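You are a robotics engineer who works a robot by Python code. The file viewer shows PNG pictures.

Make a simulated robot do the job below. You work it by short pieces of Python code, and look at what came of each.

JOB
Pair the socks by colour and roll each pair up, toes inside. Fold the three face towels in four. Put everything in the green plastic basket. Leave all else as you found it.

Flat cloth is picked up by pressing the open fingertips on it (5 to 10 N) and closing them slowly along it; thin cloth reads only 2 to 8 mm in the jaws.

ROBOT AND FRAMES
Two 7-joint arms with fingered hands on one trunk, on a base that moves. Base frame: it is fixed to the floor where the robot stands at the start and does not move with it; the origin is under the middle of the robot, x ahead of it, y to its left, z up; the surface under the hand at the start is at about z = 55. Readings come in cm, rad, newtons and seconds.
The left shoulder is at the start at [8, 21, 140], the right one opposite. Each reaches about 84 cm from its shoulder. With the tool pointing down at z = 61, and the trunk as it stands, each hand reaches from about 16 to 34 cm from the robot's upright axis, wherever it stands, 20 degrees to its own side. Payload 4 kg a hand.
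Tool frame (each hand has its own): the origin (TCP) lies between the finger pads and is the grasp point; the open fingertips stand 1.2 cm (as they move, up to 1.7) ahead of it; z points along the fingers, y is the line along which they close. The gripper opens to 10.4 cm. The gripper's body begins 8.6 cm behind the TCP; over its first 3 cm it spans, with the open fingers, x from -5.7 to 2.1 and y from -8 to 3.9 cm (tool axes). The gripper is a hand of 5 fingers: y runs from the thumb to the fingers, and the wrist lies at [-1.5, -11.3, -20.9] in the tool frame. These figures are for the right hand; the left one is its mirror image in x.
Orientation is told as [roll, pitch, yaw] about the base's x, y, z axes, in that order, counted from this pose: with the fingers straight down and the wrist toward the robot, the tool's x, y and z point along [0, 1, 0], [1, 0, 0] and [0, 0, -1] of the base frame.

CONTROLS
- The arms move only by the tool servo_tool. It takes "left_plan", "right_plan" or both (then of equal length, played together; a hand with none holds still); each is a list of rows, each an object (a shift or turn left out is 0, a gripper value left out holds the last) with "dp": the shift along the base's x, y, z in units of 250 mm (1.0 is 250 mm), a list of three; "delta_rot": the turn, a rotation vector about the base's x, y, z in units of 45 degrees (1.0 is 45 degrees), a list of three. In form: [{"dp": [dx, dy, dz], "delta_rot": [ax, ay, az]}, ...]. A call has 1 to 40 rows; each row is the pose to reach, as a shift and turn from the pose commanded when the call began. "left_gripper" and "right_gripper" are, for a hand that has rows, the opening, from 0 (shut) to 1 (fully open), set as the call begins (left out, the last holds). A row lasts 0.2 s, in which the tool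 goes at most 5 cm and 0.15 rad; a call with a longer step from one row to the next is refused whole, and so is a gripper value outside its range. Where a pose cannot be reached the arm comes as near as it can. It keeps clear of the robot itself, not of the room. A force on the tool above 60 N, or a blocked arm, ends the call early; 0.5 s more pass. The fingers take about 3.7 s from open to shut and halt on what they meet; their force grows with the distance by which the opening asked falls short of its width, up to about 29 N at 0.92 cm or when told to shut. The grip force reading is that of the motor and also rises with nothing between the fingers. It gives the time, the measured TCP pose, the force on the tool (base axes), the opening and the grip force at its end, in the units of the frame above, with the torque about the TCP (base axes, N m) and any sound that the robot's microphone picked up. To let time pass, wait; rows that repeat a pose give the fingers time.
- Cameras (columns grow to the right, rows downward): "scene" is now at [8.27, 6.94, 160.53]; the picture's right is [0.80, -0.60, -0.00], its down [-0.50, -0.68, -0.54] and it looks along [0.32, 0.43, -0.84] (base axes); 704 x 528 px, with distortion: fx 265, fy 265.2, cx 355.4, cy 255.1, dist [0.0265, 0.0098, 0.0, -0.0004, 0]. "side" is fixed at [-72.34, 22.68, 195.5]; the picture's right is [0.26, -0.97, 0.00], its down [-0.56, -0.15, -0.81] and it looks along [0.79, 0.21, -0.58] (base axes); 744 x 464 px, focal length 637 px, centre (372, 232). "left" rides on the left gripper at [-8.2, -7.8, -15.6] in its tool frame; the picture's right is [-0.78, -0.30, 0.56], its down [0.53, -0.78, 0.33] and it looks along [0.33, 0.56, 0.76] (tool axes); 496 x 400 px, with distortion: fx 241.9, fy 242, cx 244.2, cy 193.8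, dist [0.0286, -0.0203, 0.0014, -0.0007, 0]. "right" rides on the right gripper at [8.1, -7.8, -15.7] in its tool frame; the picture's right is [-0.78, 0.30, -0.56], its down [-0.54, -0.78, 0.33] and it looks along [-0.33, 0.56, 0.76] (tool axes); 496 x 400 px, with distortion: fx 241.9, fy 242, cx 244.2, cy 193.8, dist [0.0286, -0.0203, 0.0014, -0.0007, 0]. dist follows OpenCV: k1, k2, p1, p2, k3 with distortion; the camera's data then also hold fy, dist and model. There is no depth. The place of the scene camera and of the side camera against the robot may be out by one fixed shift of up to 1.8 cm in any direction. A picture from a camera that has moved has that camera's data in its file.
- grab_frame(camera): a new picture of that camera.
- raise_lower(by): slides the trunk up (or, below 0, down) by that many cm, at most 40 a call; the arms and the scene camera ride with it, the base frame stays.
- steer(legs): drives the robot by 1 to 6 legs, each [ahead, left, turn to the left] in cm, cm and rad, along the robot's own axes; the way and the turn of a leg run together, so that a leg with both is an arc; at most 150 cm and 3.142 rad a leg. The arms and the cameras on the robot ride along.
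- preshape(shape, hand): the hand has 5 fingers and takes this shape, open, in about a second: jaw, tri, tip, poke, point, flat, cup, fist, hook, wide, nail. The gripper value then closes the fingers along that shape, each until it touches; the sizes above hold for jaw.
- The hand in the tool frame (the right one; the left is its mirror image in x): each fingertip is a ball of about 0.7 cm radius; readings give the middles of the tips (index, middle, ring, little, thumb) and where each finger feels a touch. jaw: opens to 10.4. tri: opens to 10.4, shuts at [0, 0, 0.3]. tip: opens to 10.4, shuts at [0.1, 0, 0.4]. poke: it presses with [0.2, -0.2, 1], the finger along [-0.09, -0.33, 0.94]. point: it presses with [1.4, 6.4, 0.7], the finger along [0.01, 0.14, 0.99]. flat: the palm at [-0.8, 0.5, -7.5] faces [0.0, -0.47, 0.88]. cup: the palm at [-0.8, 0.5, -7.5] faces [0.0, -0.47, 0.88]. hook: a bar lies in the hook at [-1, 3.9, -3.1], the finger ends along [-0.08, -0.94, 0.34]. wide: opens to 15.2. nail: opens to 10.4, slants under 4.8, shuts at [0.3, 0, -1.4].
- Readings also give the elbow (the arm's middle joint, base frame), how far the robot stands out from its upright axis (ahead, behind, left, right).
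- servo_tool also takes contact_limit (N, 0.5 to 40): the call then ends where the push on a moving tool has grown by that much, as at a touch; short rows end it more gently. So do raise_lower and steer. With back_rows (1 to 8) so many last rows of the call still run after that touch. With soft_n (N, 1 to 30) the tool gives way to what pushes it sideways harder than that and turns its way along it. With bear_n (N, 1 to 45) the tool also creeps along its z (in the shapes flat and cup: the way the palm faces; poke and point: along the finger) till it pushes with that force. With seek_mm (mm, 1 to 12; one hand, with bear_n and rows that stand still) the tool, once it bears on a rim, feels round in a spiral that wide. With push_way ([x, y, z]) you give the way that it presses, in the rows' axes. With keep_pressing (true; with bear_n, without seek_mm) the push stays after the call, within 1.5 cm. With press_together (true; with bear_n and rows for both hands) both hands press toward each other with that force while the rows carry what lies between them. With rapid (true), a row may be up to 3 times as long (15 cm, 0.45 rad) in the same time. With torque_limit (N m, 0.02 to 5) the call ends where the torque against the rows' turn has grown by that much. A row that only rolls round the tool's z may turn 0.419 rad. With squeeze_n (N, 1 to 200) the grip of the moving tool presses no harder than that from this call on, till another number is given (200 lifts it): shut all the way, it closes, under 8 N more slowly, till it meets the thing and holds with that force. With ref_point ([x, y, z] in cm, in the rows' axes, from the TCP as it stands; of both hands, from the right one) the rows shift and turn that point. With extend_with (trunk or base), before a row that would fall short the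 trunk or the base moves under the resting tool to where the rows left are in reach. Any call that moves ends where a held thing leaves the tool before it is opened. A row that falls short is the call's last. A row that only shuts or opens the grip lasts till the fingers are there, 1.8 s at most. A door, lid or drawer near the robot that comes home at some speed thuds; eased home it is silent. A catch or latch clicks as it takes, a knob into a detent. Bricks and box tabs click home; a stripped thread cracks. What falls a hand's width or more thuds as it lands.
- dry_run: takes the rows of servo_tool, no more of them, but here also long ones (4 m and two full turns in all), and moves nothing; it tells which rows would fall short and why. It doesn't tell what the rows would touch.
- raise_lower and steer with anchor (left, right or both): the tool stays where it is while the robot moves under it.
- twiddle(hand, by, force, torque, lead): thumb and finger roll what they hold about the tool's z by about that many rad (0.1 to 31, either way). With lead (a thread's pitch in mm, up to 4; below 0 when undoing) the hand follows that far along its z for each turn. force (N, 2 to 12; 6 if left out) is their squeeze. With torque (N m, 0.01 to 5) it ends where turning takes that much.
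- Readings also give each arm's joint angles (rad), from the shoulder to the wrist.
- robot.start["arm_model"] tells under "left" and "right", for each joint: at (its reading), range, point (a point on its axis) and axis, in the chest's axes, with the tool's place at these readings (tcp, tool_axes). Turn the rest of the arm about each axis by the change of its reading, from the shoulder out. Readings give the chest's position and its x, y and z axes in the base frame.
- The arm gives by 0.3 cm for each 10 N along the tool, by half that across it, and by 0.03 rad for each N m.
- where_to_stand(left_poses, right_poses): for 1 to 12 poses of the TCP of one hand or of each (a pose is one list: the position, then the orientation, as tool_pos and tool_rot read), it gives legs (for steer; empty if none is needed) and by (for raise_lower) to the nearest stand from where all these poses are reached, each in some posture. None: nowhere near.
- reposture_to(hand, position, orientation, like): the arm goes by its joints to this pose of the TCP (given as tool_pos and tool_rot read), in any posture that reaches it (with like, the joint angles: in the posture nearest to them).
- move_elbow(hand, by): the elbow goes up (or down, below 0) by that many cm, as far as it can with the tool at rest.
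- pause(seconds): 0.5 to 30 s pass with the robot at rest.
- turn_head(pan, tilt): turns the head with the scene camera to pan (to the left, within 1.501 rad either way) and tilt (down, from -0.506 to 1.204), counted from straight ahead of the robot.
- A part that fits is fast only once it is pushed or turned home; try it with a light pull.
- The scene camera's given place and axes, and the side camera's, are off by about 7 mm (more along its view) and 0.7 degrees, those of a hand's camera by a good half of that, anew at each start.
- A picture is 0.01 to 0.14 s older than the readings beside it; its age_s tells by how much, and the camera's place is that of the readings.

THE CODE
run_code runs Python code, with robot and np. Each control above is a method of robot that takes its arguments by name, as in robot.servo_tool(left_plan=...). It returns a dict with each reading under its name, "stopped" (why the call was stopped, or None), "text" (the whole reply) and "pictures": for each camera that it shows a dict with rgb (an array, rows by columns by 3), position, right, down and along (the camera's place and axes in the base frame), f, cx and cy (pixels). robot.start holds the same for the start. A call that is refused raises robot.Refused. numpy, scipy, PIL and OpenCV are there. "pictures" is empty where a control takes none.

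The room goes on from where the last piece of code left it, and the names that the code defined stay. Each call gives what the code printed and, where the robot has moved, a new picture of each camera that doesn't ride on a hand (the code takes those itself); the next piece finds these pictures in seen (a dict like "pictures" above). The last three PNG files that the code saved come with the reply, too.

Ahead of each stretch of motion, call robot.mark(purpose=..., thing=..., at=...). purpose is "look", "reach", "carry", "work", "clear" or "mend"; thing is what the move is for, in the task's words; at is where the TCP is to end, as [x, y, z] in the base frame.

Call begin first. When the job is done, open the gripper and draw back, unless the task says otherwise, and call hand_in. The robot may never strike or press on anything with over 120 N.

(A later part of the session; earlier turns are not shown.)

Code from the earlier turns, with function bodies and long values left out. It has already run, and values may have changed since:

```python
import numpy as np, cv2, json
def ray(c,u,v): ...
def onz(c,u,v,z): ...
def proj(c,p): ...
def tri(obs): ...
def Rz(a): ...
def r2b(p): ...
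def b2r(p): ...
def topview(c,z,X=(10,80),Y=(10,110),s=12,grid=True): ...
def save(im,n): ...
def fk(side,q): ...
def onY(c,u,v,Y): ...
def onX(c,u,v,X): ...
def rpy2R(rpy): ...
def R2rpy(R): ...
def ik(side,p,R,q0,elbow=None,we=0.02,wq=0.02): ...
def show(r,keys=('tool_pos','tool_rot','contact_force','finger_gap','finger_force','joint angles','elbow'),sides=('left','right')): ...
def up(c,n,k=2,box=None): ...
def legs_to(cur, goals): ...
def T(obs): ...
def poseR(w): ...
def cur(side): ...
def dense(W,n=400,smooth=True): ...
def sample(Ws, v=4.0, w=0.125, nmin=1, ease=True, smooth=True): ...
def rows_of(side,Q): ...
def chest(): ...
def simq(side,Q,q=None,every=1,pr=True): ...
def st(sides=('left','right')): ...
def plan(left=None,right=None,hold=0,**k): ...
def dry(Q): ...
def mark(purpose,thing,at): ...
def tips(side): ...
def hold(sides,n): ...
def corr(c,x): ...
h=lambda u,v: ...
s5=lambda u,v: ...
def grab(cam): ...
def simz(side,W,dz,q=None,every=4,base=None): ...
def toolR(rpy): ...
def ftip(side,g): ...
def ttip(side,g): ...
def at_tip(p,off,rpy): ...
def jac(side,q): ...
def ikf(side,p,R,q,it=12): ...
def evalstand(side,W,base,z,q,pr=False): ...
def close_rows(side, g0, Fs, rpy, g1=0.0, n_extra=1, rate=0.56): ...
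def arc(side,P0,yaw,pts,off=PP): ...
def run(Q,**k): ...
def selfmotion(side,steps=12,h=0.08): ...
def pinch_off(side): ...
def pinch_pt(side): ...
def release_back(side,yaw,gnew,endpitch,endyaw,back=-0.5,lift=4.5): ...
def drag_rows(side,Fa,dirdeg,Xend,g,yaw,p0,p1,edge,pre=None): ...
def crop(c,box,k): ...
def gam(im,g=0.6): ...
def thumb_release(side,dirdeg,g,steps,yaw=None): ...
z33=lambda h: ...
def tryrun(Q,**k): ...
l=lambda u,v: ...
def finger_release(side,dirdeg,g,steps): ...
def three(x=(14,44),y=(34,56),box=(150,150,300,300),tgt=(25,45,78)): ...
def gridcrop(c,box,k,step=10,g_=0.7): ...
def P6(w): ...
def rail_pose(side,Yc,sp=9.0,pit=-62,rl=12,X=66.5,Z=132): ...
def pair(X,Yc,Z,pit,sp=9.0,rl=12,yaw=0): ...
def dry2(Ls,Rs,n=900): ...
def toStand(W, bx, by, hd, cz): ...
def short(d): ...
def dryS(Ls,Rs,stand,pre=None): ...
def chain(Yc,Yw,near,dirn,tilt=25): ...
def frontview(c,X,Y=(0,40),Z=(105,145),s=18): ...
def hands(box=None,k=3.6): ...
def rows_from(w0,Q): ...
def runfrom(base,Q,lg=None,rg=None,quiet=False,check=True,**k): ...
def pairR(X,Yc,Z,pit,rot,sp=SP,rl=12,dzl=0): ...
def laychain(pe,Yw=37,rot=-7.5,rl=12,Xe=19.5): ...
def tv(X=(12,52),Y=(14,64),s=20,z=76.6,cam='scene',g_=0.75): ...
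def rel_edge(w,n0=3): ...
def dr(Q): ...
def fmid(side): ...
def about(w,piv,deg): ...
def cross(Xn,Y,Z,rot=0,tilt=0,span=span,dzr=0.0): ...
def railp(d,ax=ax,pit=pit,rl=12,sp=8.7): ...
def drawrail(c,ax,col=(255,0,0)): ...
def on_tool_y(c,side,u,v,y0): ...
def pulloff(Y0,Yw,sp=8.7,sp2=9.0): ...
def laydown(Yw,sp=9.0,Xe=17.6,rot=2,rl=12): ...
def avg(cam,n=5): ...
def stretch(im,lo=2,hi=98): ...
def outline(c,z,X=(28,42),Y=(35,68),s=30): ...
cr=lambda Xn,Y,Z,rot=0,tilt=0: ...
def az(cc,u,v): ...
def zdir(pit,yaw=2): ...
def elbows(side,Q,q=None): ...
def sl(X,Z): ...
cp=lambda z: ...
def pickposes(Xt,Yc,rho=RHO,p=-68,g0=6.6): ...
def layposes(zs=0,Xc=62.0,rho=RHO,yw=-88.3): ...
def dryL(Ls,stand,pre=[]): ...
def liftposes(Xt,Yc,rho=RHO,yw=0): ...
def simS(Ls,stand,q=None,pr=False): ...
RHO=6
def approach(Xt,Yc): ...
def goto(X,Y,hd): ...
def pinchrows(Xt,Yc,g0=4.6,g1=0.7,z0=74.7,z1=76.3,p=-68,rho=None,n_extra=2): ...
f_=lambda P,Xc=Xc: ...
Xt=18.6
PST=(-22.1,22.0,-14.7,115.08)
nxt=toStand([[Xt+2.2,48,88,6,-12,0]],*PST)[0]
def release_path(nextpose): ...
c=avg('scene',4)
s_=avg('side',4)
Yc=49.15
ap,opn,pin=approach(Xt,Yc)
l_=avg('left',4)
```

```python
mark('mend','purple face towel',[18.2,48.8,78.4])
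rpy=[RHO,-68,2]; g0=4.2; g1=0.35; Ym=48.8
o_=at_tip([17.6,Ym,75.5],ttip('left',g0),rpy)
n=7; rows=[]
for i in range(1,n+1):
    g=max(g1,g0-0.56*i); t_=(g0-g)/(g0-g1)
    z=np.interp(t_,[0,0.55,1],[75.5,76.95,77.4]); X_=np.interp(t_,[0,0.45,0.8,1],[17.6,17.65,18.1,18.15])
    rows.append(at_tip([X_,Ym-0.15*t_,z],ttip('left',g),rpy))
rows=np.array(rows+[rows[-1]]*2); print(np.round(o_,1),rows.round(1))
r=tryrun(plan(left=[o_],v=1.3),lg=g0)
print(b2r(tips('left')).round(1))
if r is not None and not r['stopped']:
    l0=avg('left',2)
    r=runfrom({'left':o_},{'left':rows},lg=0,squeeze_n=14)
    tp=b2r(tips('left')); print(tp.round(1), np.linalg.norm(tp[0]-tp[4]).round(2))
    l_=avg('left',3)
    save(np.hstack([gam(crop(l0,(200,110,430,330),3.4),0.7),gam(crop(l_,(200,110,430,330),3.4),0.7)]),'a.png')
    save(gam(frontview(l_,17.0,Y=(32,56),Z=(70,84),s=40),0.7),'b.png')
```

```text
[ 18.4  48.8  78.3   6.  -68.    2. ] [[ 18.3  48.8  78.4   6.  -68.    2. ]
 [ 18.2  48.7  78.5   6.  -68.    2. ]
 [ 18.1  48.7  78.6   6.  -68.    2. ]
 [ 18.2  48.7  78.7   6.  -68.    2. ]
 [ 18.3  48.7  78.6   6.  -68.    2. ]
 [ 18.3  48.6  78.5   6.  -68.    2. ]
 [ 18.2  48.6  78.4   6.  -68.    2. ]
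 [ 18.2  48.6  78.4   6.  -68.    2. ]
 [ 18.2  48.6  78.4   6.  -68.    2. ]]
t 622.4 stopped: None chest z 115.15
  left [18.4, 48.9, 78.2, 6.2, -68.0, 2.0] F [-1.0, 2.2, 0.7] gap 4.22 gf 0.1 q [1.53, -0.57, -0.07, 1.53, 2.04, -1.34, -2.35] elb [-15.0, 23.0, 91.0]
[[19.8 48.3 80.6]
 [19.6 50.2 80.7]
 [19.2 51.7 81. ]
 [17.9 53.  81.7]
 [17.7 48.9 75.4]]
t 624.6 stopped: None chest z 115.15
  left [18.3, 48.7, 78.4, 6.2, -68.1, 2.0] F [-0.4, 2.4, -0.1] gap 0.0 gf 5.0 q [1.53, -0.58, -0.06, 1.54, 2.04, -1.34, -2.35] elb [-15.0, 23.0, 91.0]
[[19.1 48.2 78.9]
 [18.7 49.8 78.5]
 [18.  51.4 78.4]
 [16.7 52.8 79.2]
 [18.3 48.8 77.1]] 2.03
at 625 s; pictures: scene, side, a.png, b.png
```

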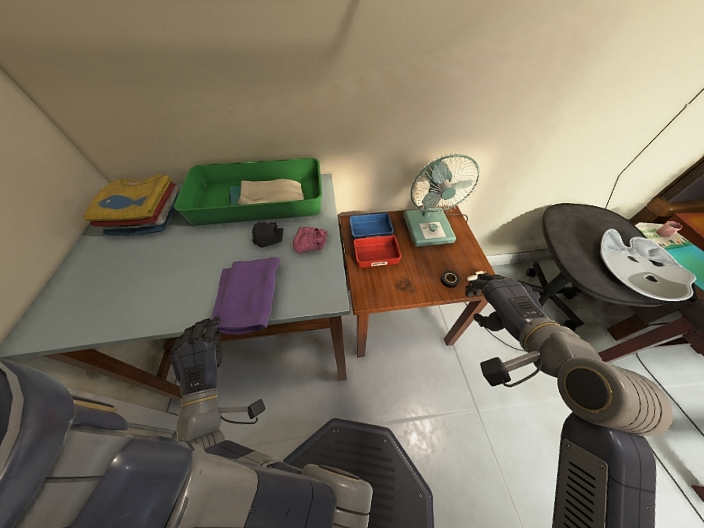

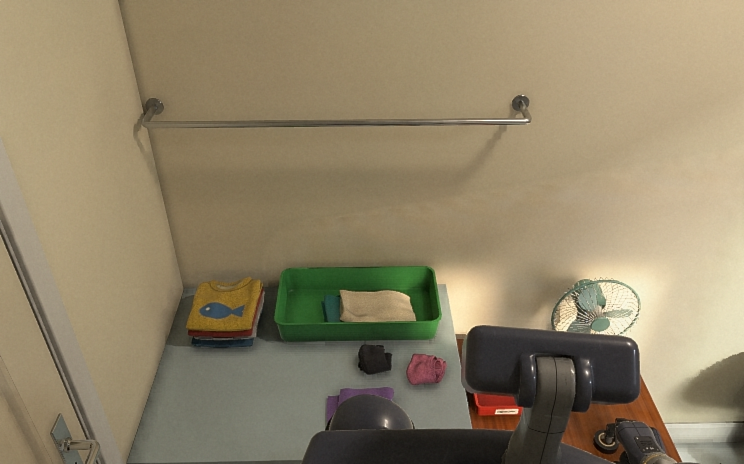

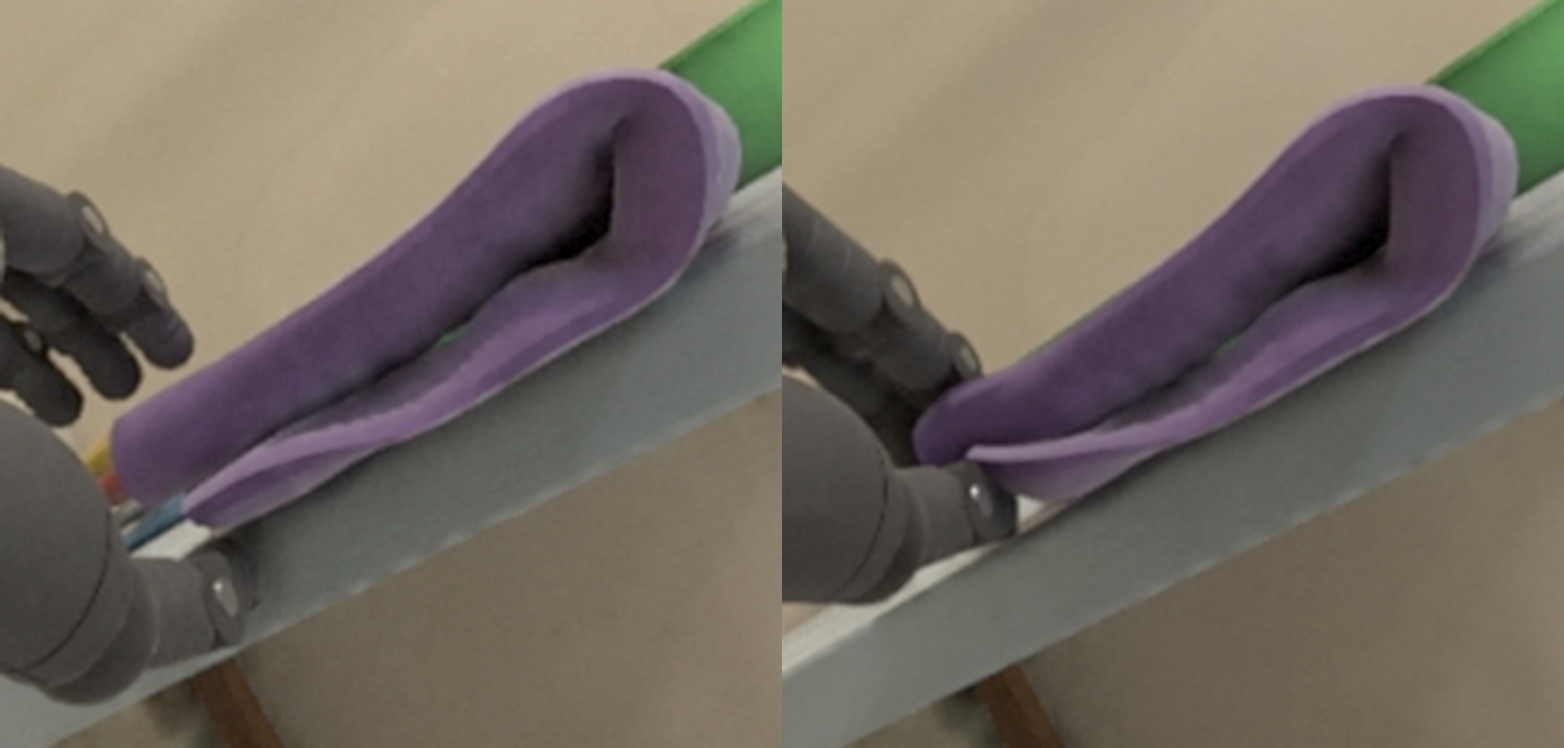

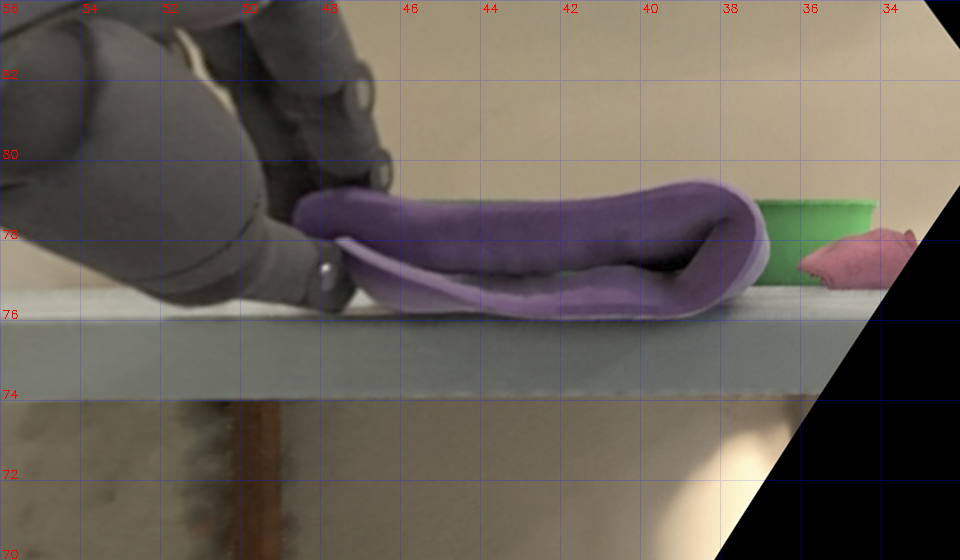

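```python
w=cur('left')
r=tryrun(plan(left=[w+[-0.1,0.35,1.0,0,0,0],w+[-0.2,0.3,2.4,0,0,0]],v=0.9),lg=0,squeeze_n=14)
tp=b2r(tips('left')); print(tp.round(1), np.linalg.norm(tp[0]-tp[4]).round(2))
l_=avg('left',3); c=avg('scene',4)
save(gam(crop(l_,(200,110,430,330),4),0.7),'a.png')
save(gam(frontview(l_,17.0,Y=(32,56),Z=(70,84),s=40),0.7),'b.png')
save(gam(topview(c,77.5,X=(10,42),Y=(30,58),s=24),0.7),'c.png')
```

```text
t 626.3 stopped: None chest z 115.15
  left [18.0, 48.9, 80.7, 6.1, -68.0, 2.0] F [-0.1, 1.5, -2.6] gap 0.0 gf 13.7 q [1.52, -0.62, -0.05, 1.64, 2.03, -1.31, -2.29] elb [-15.0, 22.0, 92.0]
[[18.8 48.4 81.2]
 [18.4 50.3 81. ]
 [17.8 51.7 80.7]
 [16.4 53.1 81.5]
 [18.1 49.1 79.7]] 1.79
at 626 s; pictures: scene, side, a.png, b.png, c.png
```

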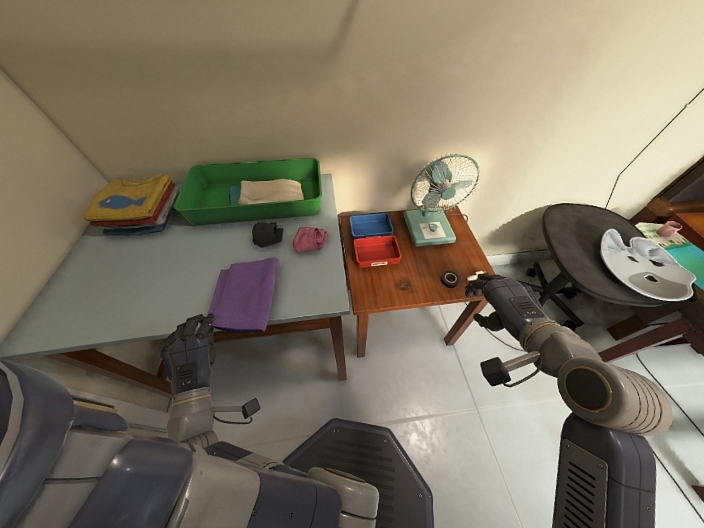

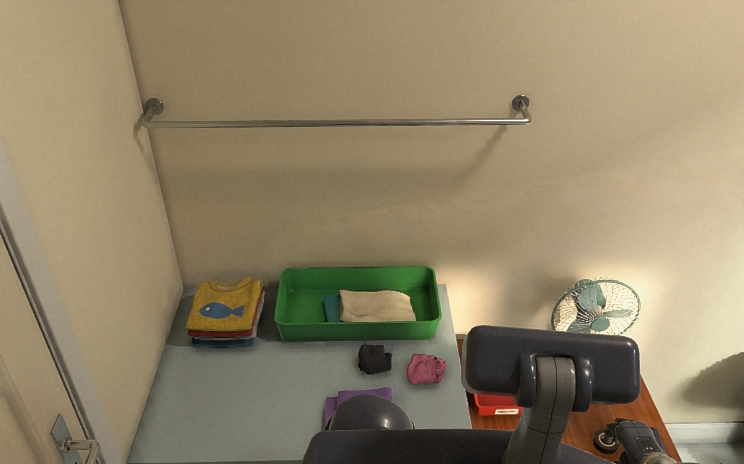

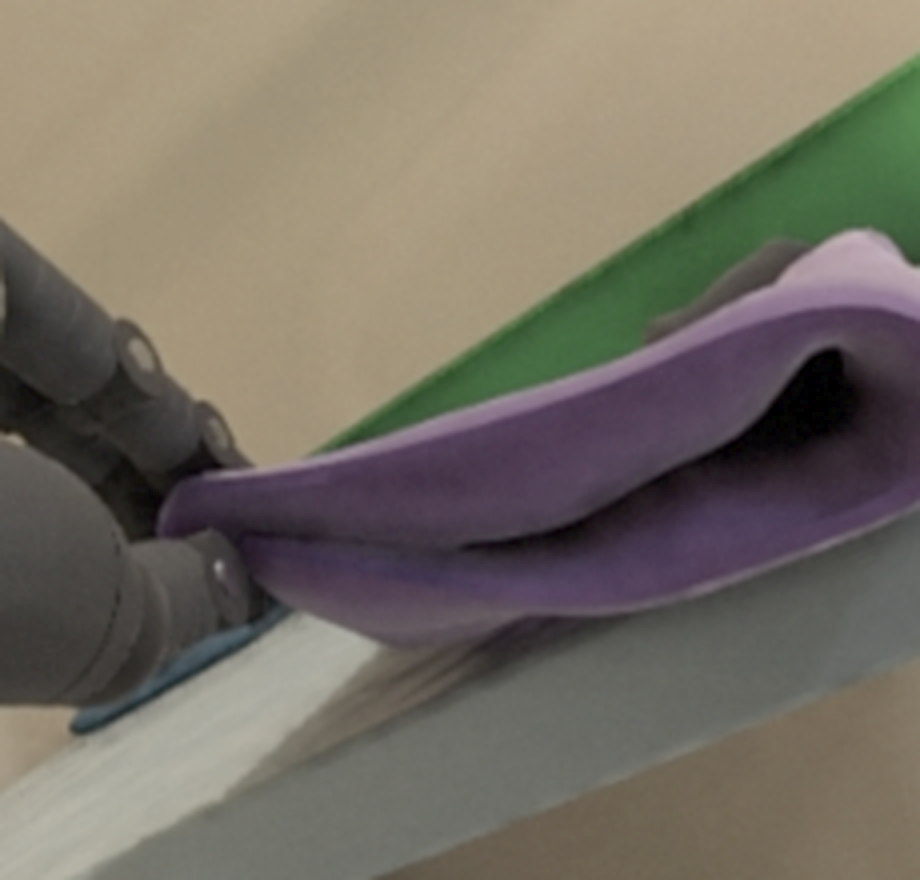

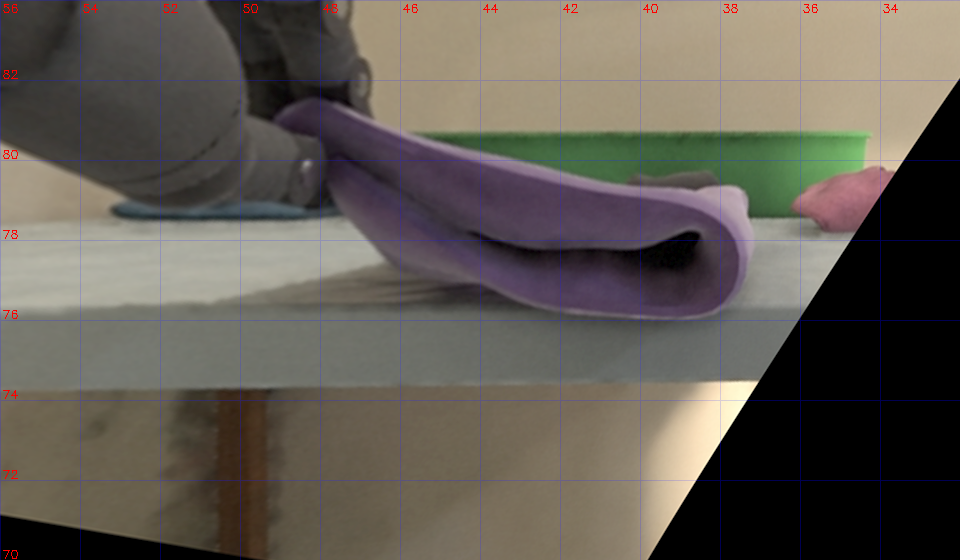

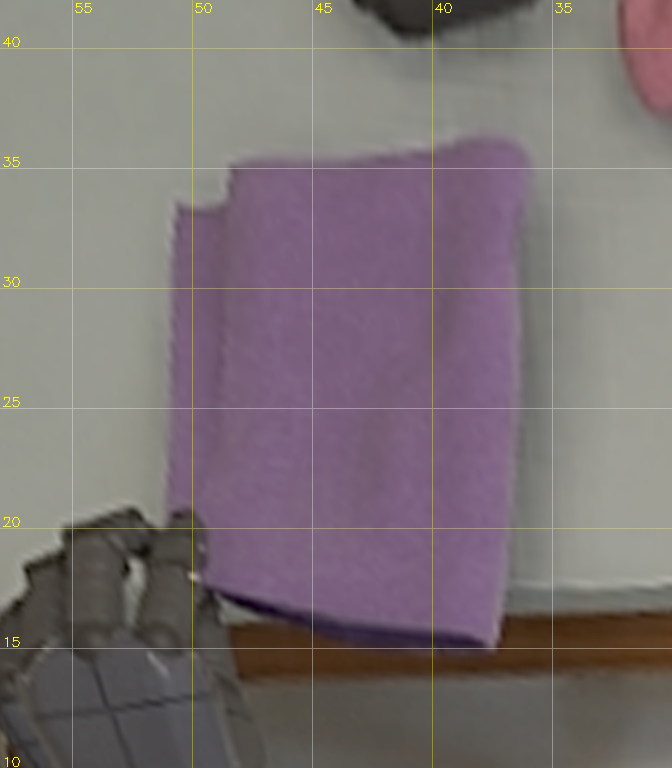

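```python
th=b2r(tips('left'))[4]; w=cur('left')
rows=[]
for g in (0.6,1.1,1.4,1.4):
    d=toolR(rpy)@(ttip('left',0.2)-ttip('left',g)); rows.append(list(w[:3]+d+[0.1,0,0])+list(w[3:]))
print(np.round(rows,2))
r=tryrun({'left':np.array(rows)},lg=1.4)
tp=b2r(tips('left')); print(tp.round(1), np.linalg.norm(tp[0]-tp[4]).round(2))
l_=avg('left',3); c=avg('scene',4)
save(gam(crop(l_,(200,110,430,330),4),0.7),'a.png')
save(gam(frontview(l_,17.0,Y=(32,56),Z=(70,84),s=40),0.7),'b.png')
```

```text
[[ 18.21  48.95  80.9    6.07 -68.01   2.  ]
 [ 18.31  48.95  81.13   6.07 -68.01   2.  ]
 [ 18.36  48.96  81.27   6.07 -68.01   2.  ]
 [ 18.36  48.96  81.27   6.07 -68.01   2.  ]]
t 627.7 stopped: None chest z 115.15
  left [18.4, 48.9, 81.3, 6.2, -68.1, 2.0] F [-1.2, 2.0, -1.9] gap 1.53 gf 5.2 q [1.52, -0.62, -0.06, 1.66, 2.03, -1.3, -2.28] elb [-15.0, 22.0, 92.0]
[[19.4 48.4 82.5]
 [19.1 50.1 82.5]
 [18.7 51.7 82.7]
 [17.3 53.  83.3]
 [18.1 48.9 79.8]] 3.09
at 628 s; pictures: scene, side, a.png, b.png
```

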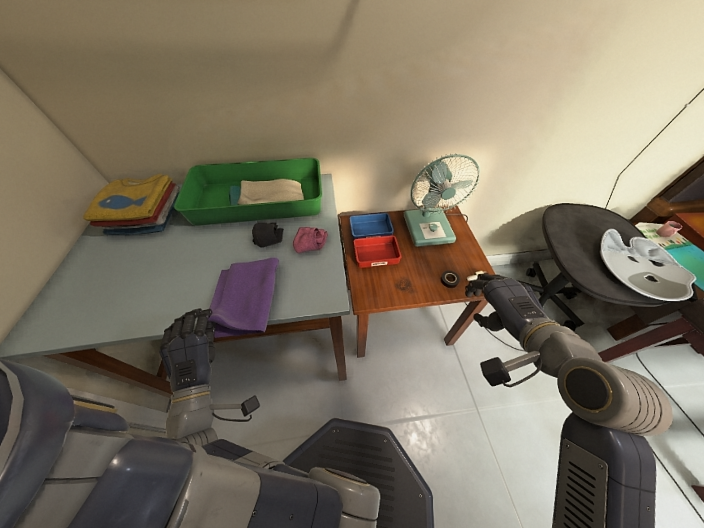

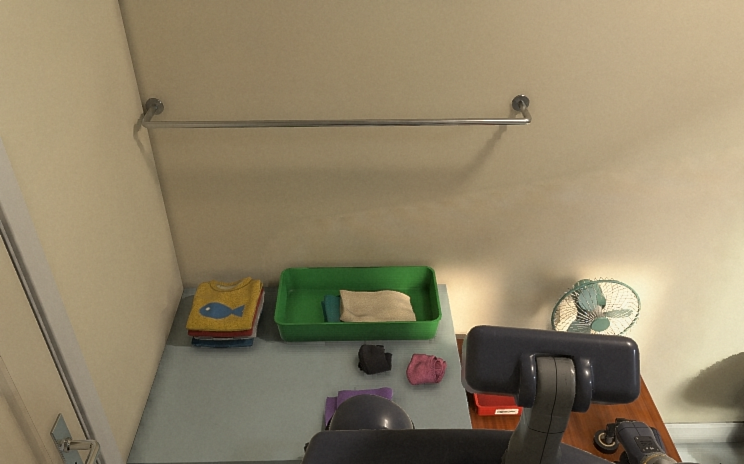

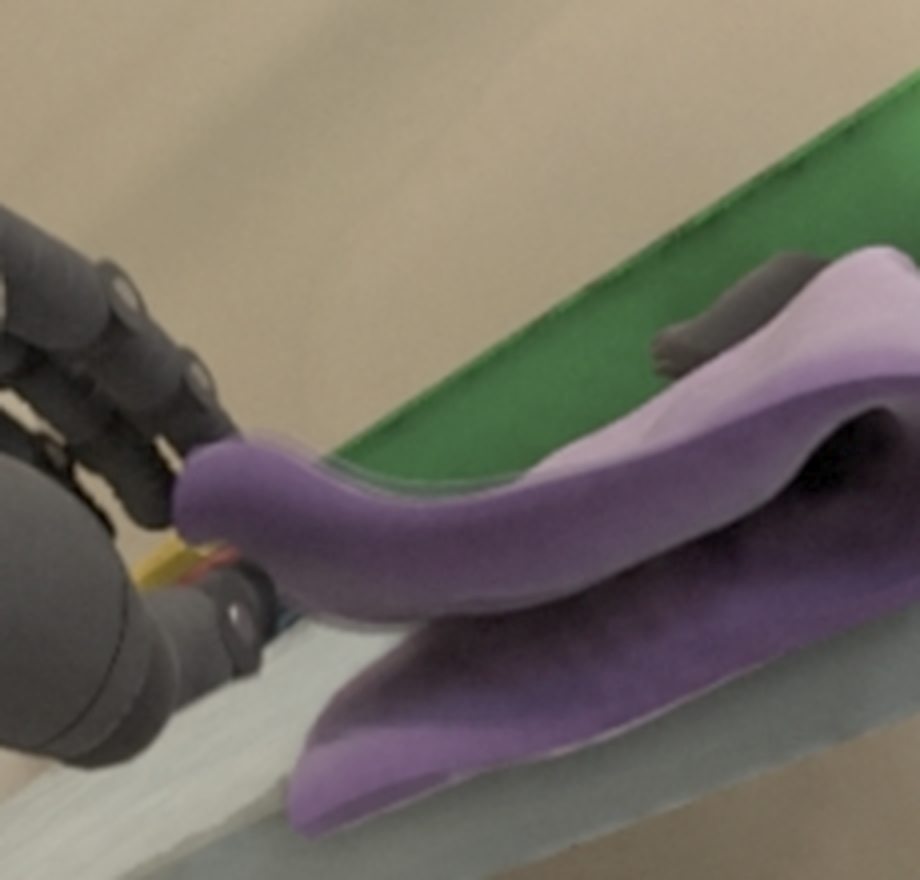

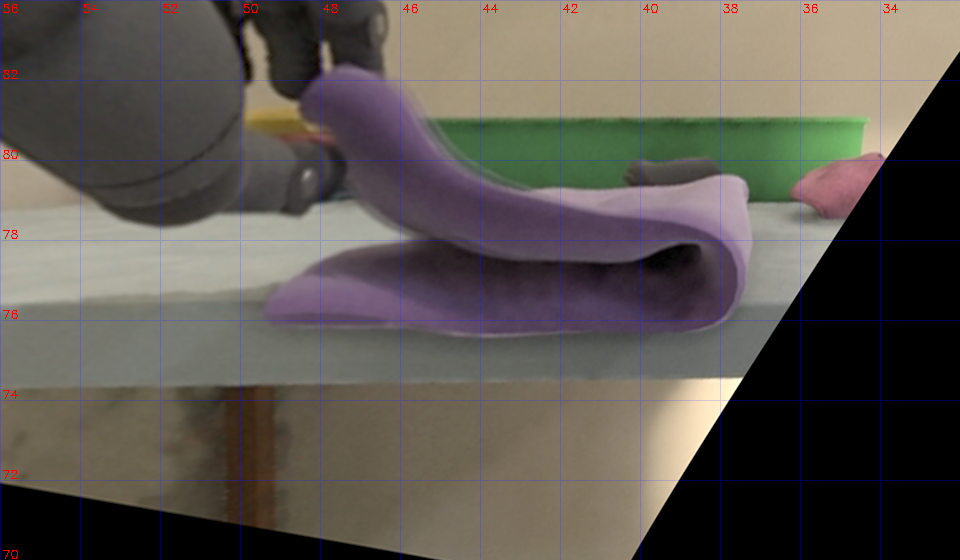

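```python
l_=avg('left',3); c=avg('scene',4)
save(gam(crop(l_,(200,110,430,330),4),0.7),'a.png')
save(gam(frontview(l_,16.5,Y=(32,56),Z=(70,84),s=40),0.7),'b.png')
save(gridcrop(c,(170,250,290,350),8,step=5,g_=0.6),'c.png')
print(b2r(l_['position']).round(1))
```

```text
[ 2.2 38.8 79.9]
at 628 s; pictures: a.png, b.png, c.png
```

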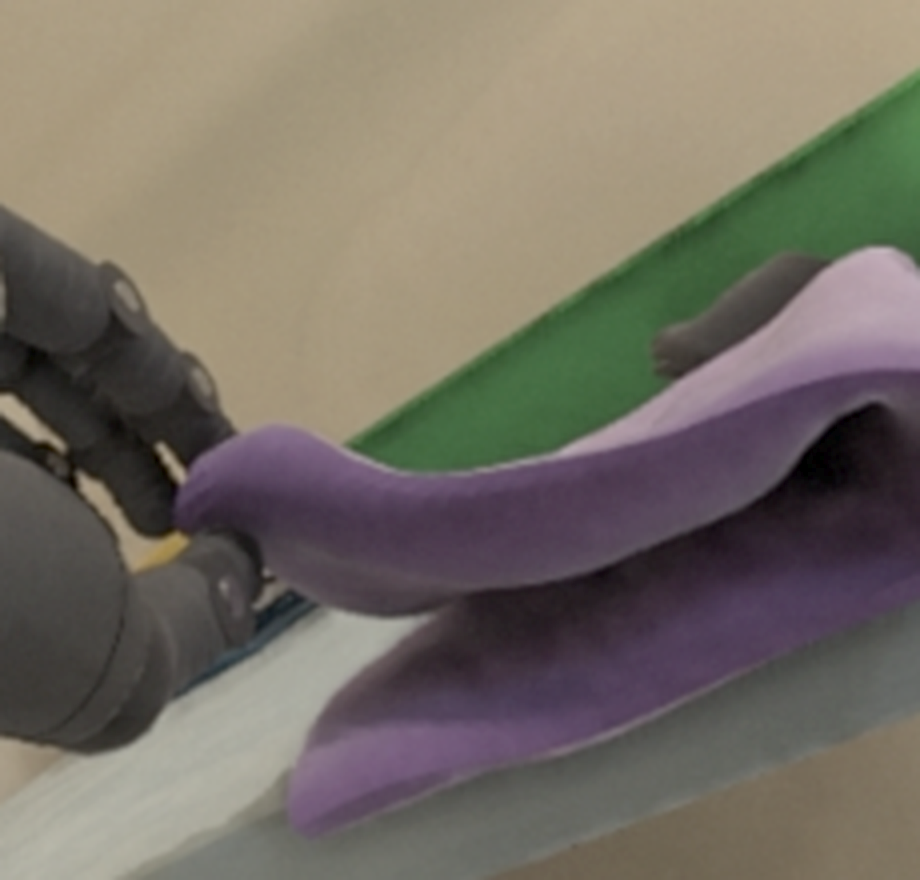

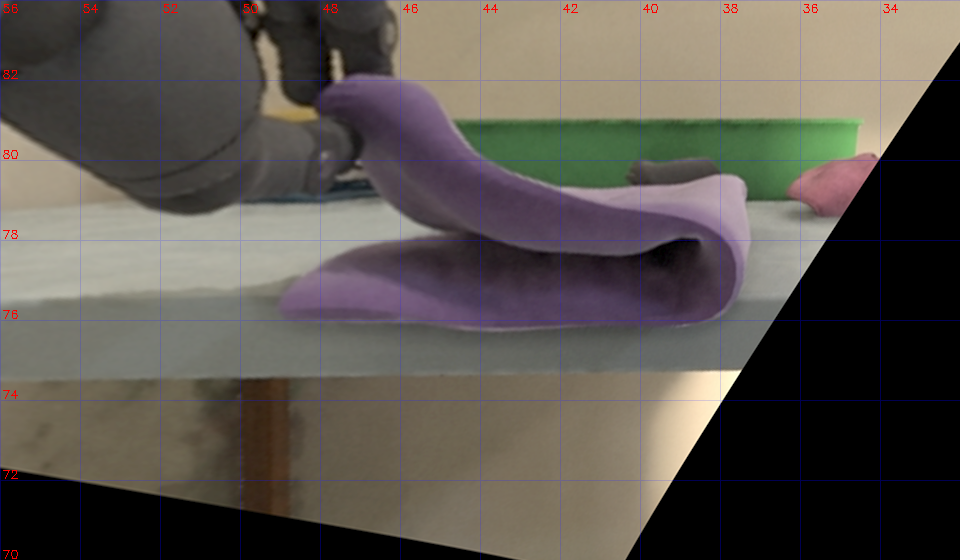

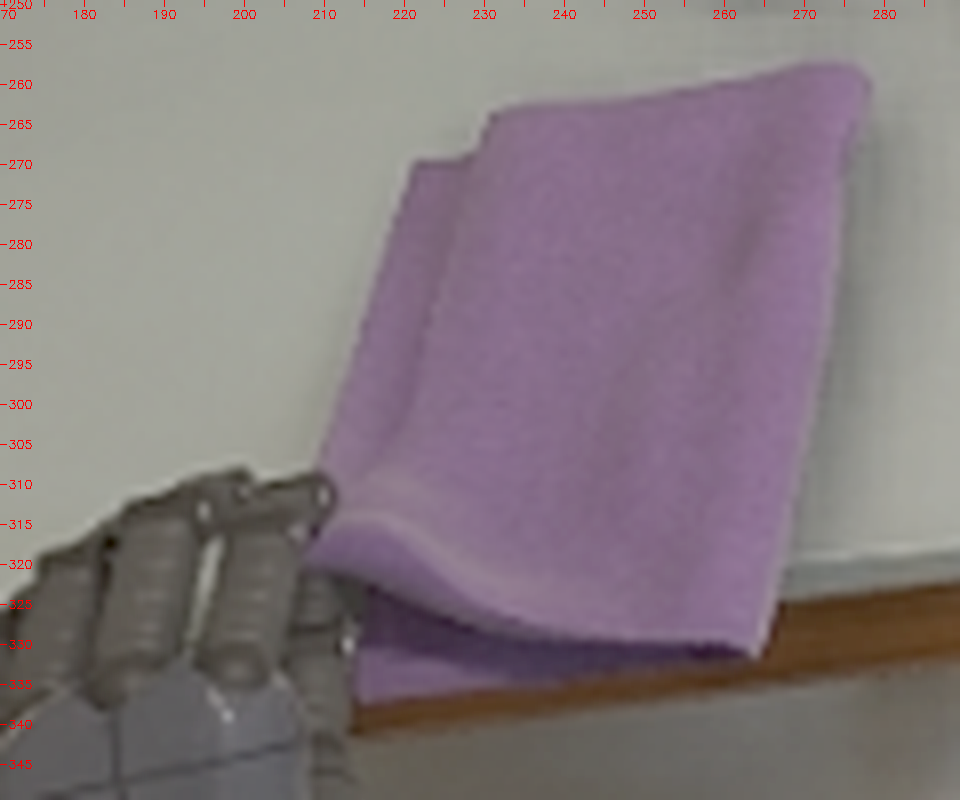

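```python
w=cur('left'); rows=[]
for g in (0.9,0.4,0.2,0.2):
    d=toolR(rpy)@(ttip('left',1.4)-ttip('left',g)); rows.append(np.array(list(w[:3]+d)+list(w[3:])))
e=rows[-1]
for d in ([-0.1,-0.3,-0.2],[-0.25,-0.6,-0.6],[-0.4,-0.8,-1.05],[-0.5,-0.8,-1.35],[-0.5,-0.8,-1.45]): rows.append(e+np.array(d+[0,0,0]))
r=tryrun({'left':np.array(rows)},lg=0,squeeze_n=14)
tp=b2r(tips('left')); print(tp.round(1), np.linalg.norm(tp[0]-tp[4]).round(2))
l_=avg('left',3); c=avg('scene',4)
save(gam(crop(l_,(200,110,430,330),4),0.7),'a.png')
save(gam(frontview(l_,16.5,Y=(32,56),Z=(70,84),s=40),0.7),'b.png')
save(gridcrop(c,(170,250,290,350),8,step=5,g_=0.6),'c.png')
```

```text
t 630.3 stopped: None chest z 115.15
  left [17.6, 48.1, 79.3, 6.2, -68.1, 2.0] F [0.5, 1.2, 0.9] gap 0.49 gf 13.4 q [1.52, -0.62, -0.05, 1.59, 2.04, -1.35, -2.34] elb [-15.0, 22.0, 92.0]
[[18.5 47.6 80.3]
 [17.8 49.3 79.7]
 [17.5 50.9 79.9]
 [16.3 52.1 80.7]
 [17.6 48.2 79.2]] 1.54
at 630 s; pictures: scene, side, a.png, b.png, c.png
```

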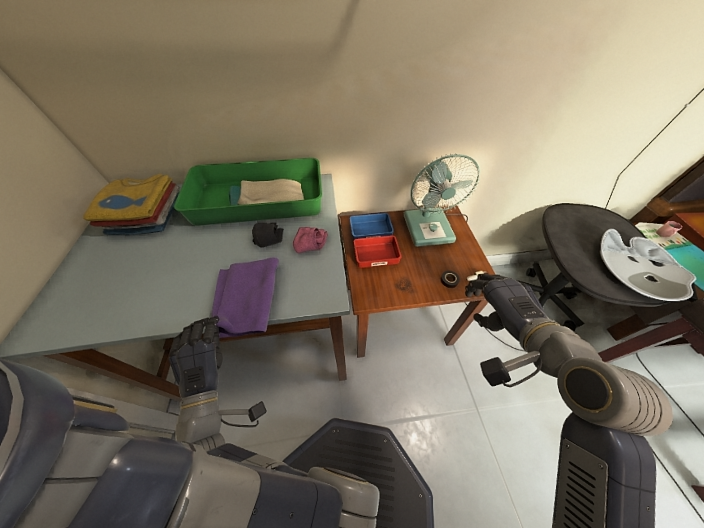

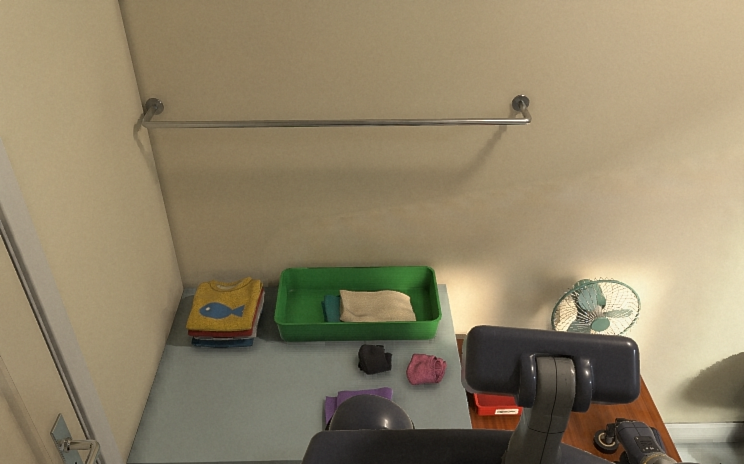

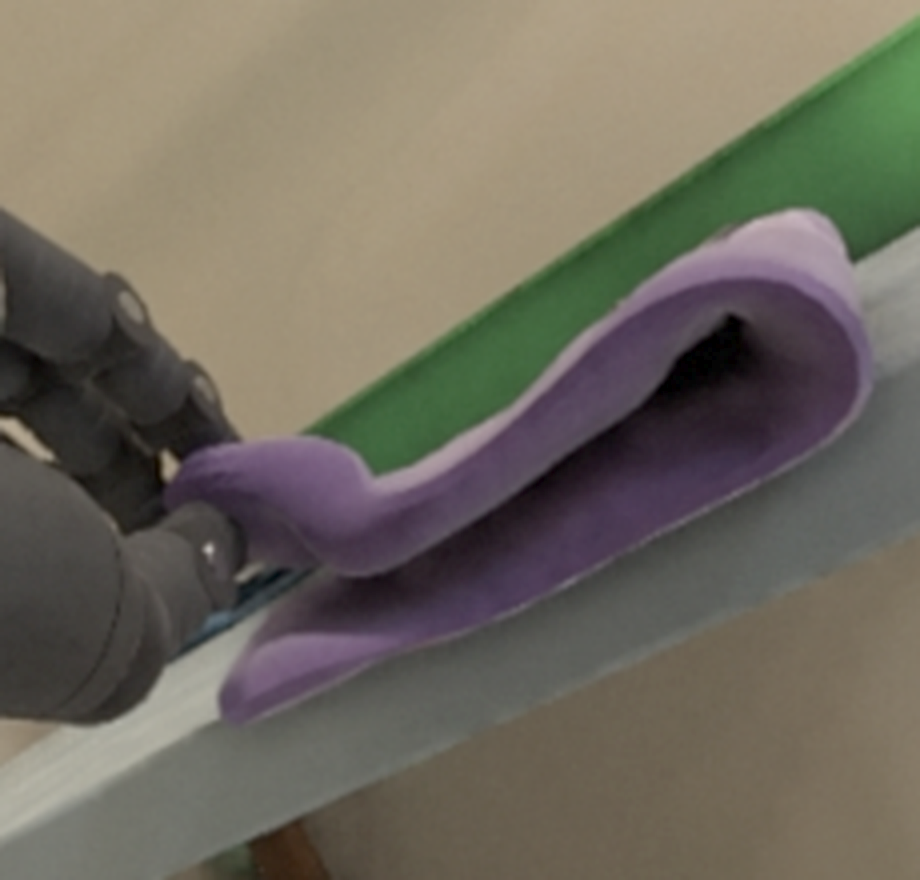

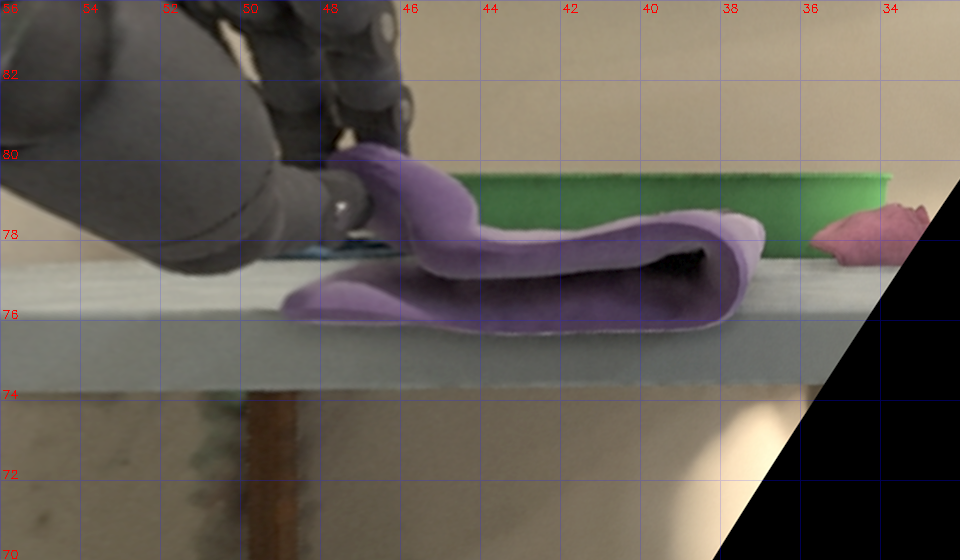

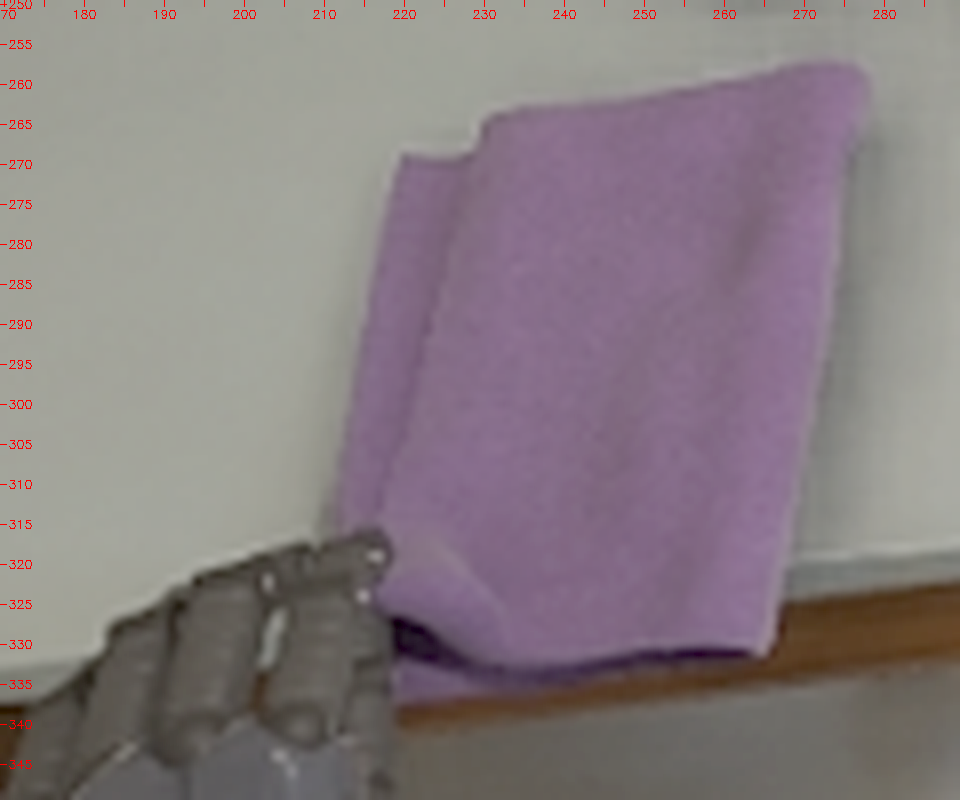

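```python
th=b2r(tips('left'))[4]
Yc=42.9
ap,opn,pin=approach(Xt,Yc)
rows=[]
for i,(dx,dy,dz) in enumerate([(0,0.35,-0.1),(0,0.85,-0.25),(-0.15,1.45,-0.4),(-0.7,1.9,-0.5),(-1.8,2.0,-0.55),(-3.0,1.6,-0.8),(-4.0,0.5,-1.6)]):
    g=min(4.6,0.3+0.56*(i+0.6)); rows.append(at_tip(np.array([17.6,48.15,78.6])+[dx,dy,dz+0.3],ttip('left',g),rpy))
endp=[13.6,Yc-0.3,77.9,RHO,-68,2]
Q2=sample({'left':[rows[-1],[13.5,46,78.3,RHO,-68,2],endp]},v=2.0)['left']
Q={'left':np.vstack([rows,Q2])}; print(Q['left'].round(1))
mark('reach','purple face towel',[18,Yc,77.6])
r=tryrun(Q,lg=4.6)
l_=avg('left',3); c=avg('scene',4)
save(gam(frontview(l_,16.5,Y=(32,56),Z=(70,84),s=40),0.7),'b.png')
save(gam(topview(c,77.5,X=(10,42),Y=(30,58),s=24),0.7),'c.png')
print(b2r(tips('left')).round(1))
```

```text
[[ 17.7  48.5  79.9   6.  -68.    2. ]
 [ 17.8  49.   80.    6.  -68.    2. ]
 [ 17.8  49.6  80.1   6.  -68.    2. ]
 [ 17.3  50.   80.3   6.  -68.    2. ]
 [ 16.3  50.1  80.5   6.  -68.    2. ]
 [ 15.3  49.7  80.5   6.  -68.    2. ]
 [ 14.4  48.6  80.    6.  -68.    2. ]
 [ 14.   48.1  79.4   6.  -68.    2. ]
 [ 13.6  46.7  78.5   6.  -68.    2. ]
 [ 13.5  45.   78.1   6.  -68.    2. ]
 [ 13.6  43.3  77.9   6.  -68.    2. ]
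 [ 13.6  42.6  77.9   6.  -68.    2. ]]
t 633.2 stopped: None chest z 115.15
  left [13.6, 42.6, 77.9, 5.5, -67.7, 2.3] F [1.0, 3.7, -0.2] gap 4.4 gf 0.0 q [1.52, -0.77, 0.03, 1.56, 2.05, -1.5, -2.46] elb [-16.0, 19.0, 95.0]
[[15.1 42.1 80.5]
 [15.  43.8 80.5]
 [14.4 45.4 80.9]
 [13.1 46.8 81.4]
 [12.7 42.6 75. ]]
at 633 s; pictures: scene, side, b.png, c.png
```

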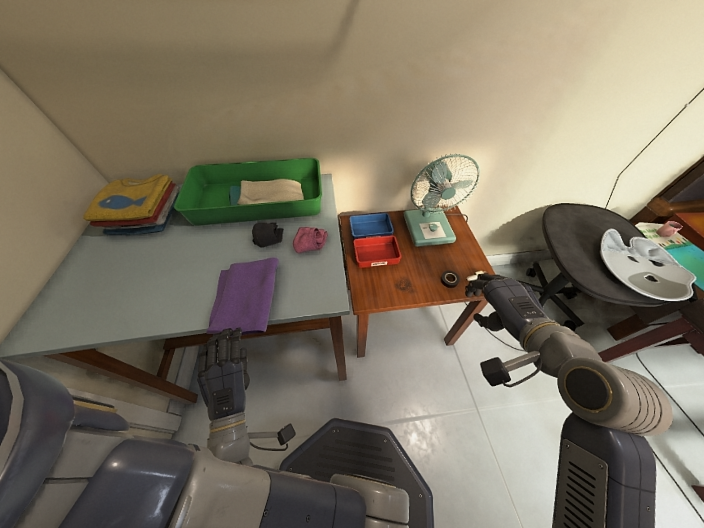

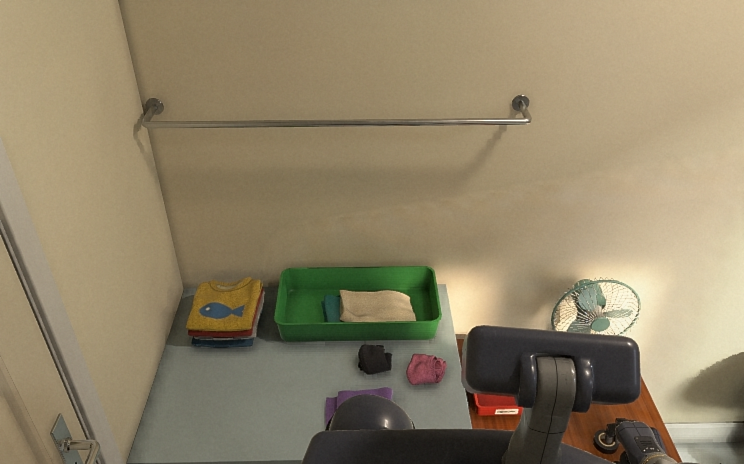

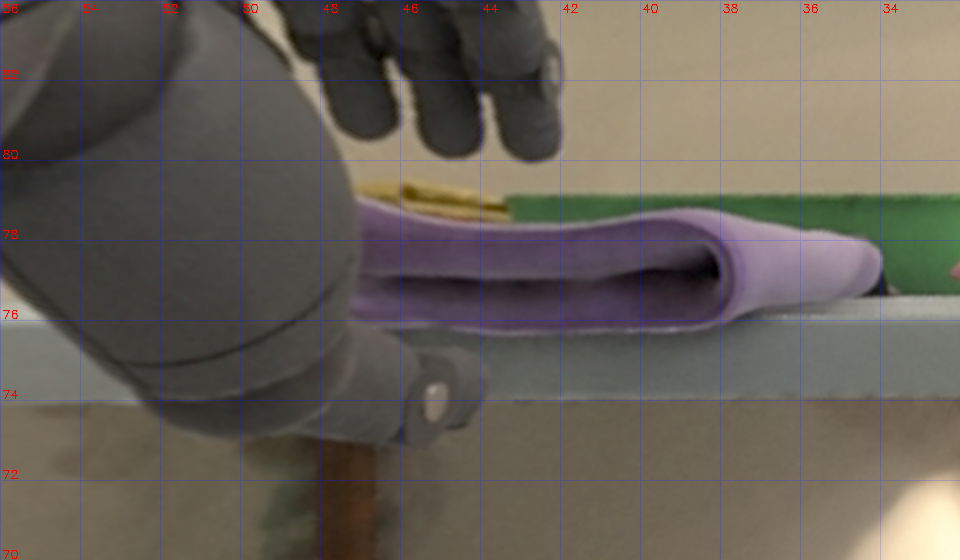

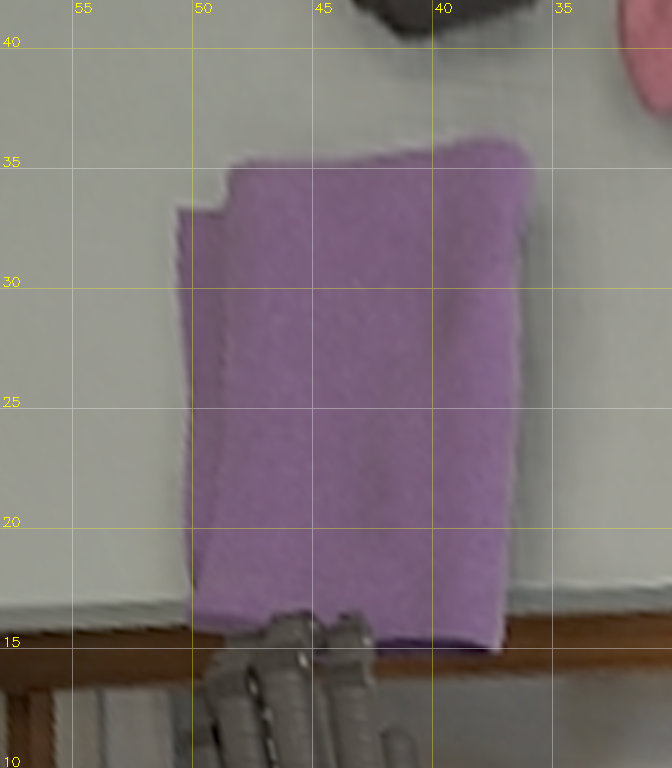

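```python
Yc=43.0
o_,rows=pinchrows(Xt,Yc,z0=74.35,z1=76.2)
w=cur('left')
r=tryrun(plan(left=[[15.5,42.8,77.3,RHO,-68,2],o_],v=1.3),lg=4.6)
print(b2r(tips('left')).round(1))
if r is not None and not r['stopped']:
    l0=avg('left',2)
    r=runfrom({'left':o_},{'left':rows},lg=0,squeeze_n=16)
    tp=b2r(tips('left')); print(tp.round(1), np.linalg.norm(tp[0]-tp[4]).round(2))
    l_=avg('left',3)
    save(np.hstack([gam(crop(l0,(170,130,390,330),3.6),0.7),gam(crop(l_,(170,130,390,330),3.6),0.7)]),'a.png')
```

```text
t 634.8 stopped: None chest z 115.15
  left [18.5, 43.0, 77.2, 6.2, -68.0, 1.5] F [-1.1, 3.9, -0.3] gap 4.4 gf 0.1 q [1.58, -0.7, -0.13, 1.52, 2.03, -1.38, -2.49] elb [-15.0, 20.0, 94.0]
[[20.  42.5 79.9]
 [19.9 44.2 79.8]
 [19.3 45.8 80.2]
 [18.  47.1 80.8]
 [17.6 43.  74.3]]
t 638.9 stopped: None chest z 115.16
  left [18.0, 43.0, 77.6, 7.0, -68.4, 0.8] F [2.0, 3.7, 3.6] gap 0.0 gf 16.2 q [1.57, -0.71, -0.12, 1.52, 2.03, -1.4, -2.49] elb [-15.0, 20.0, 94.0]
[[18.8 42.3 78.2]
 [18.7 44.2 78.1]
 [17.8 45.8 77.9]
 [16.4 47.  78.3]
 [17.9 43.  76.2]] 2.22
at 639 s; pictures: scene, side, a.png
```

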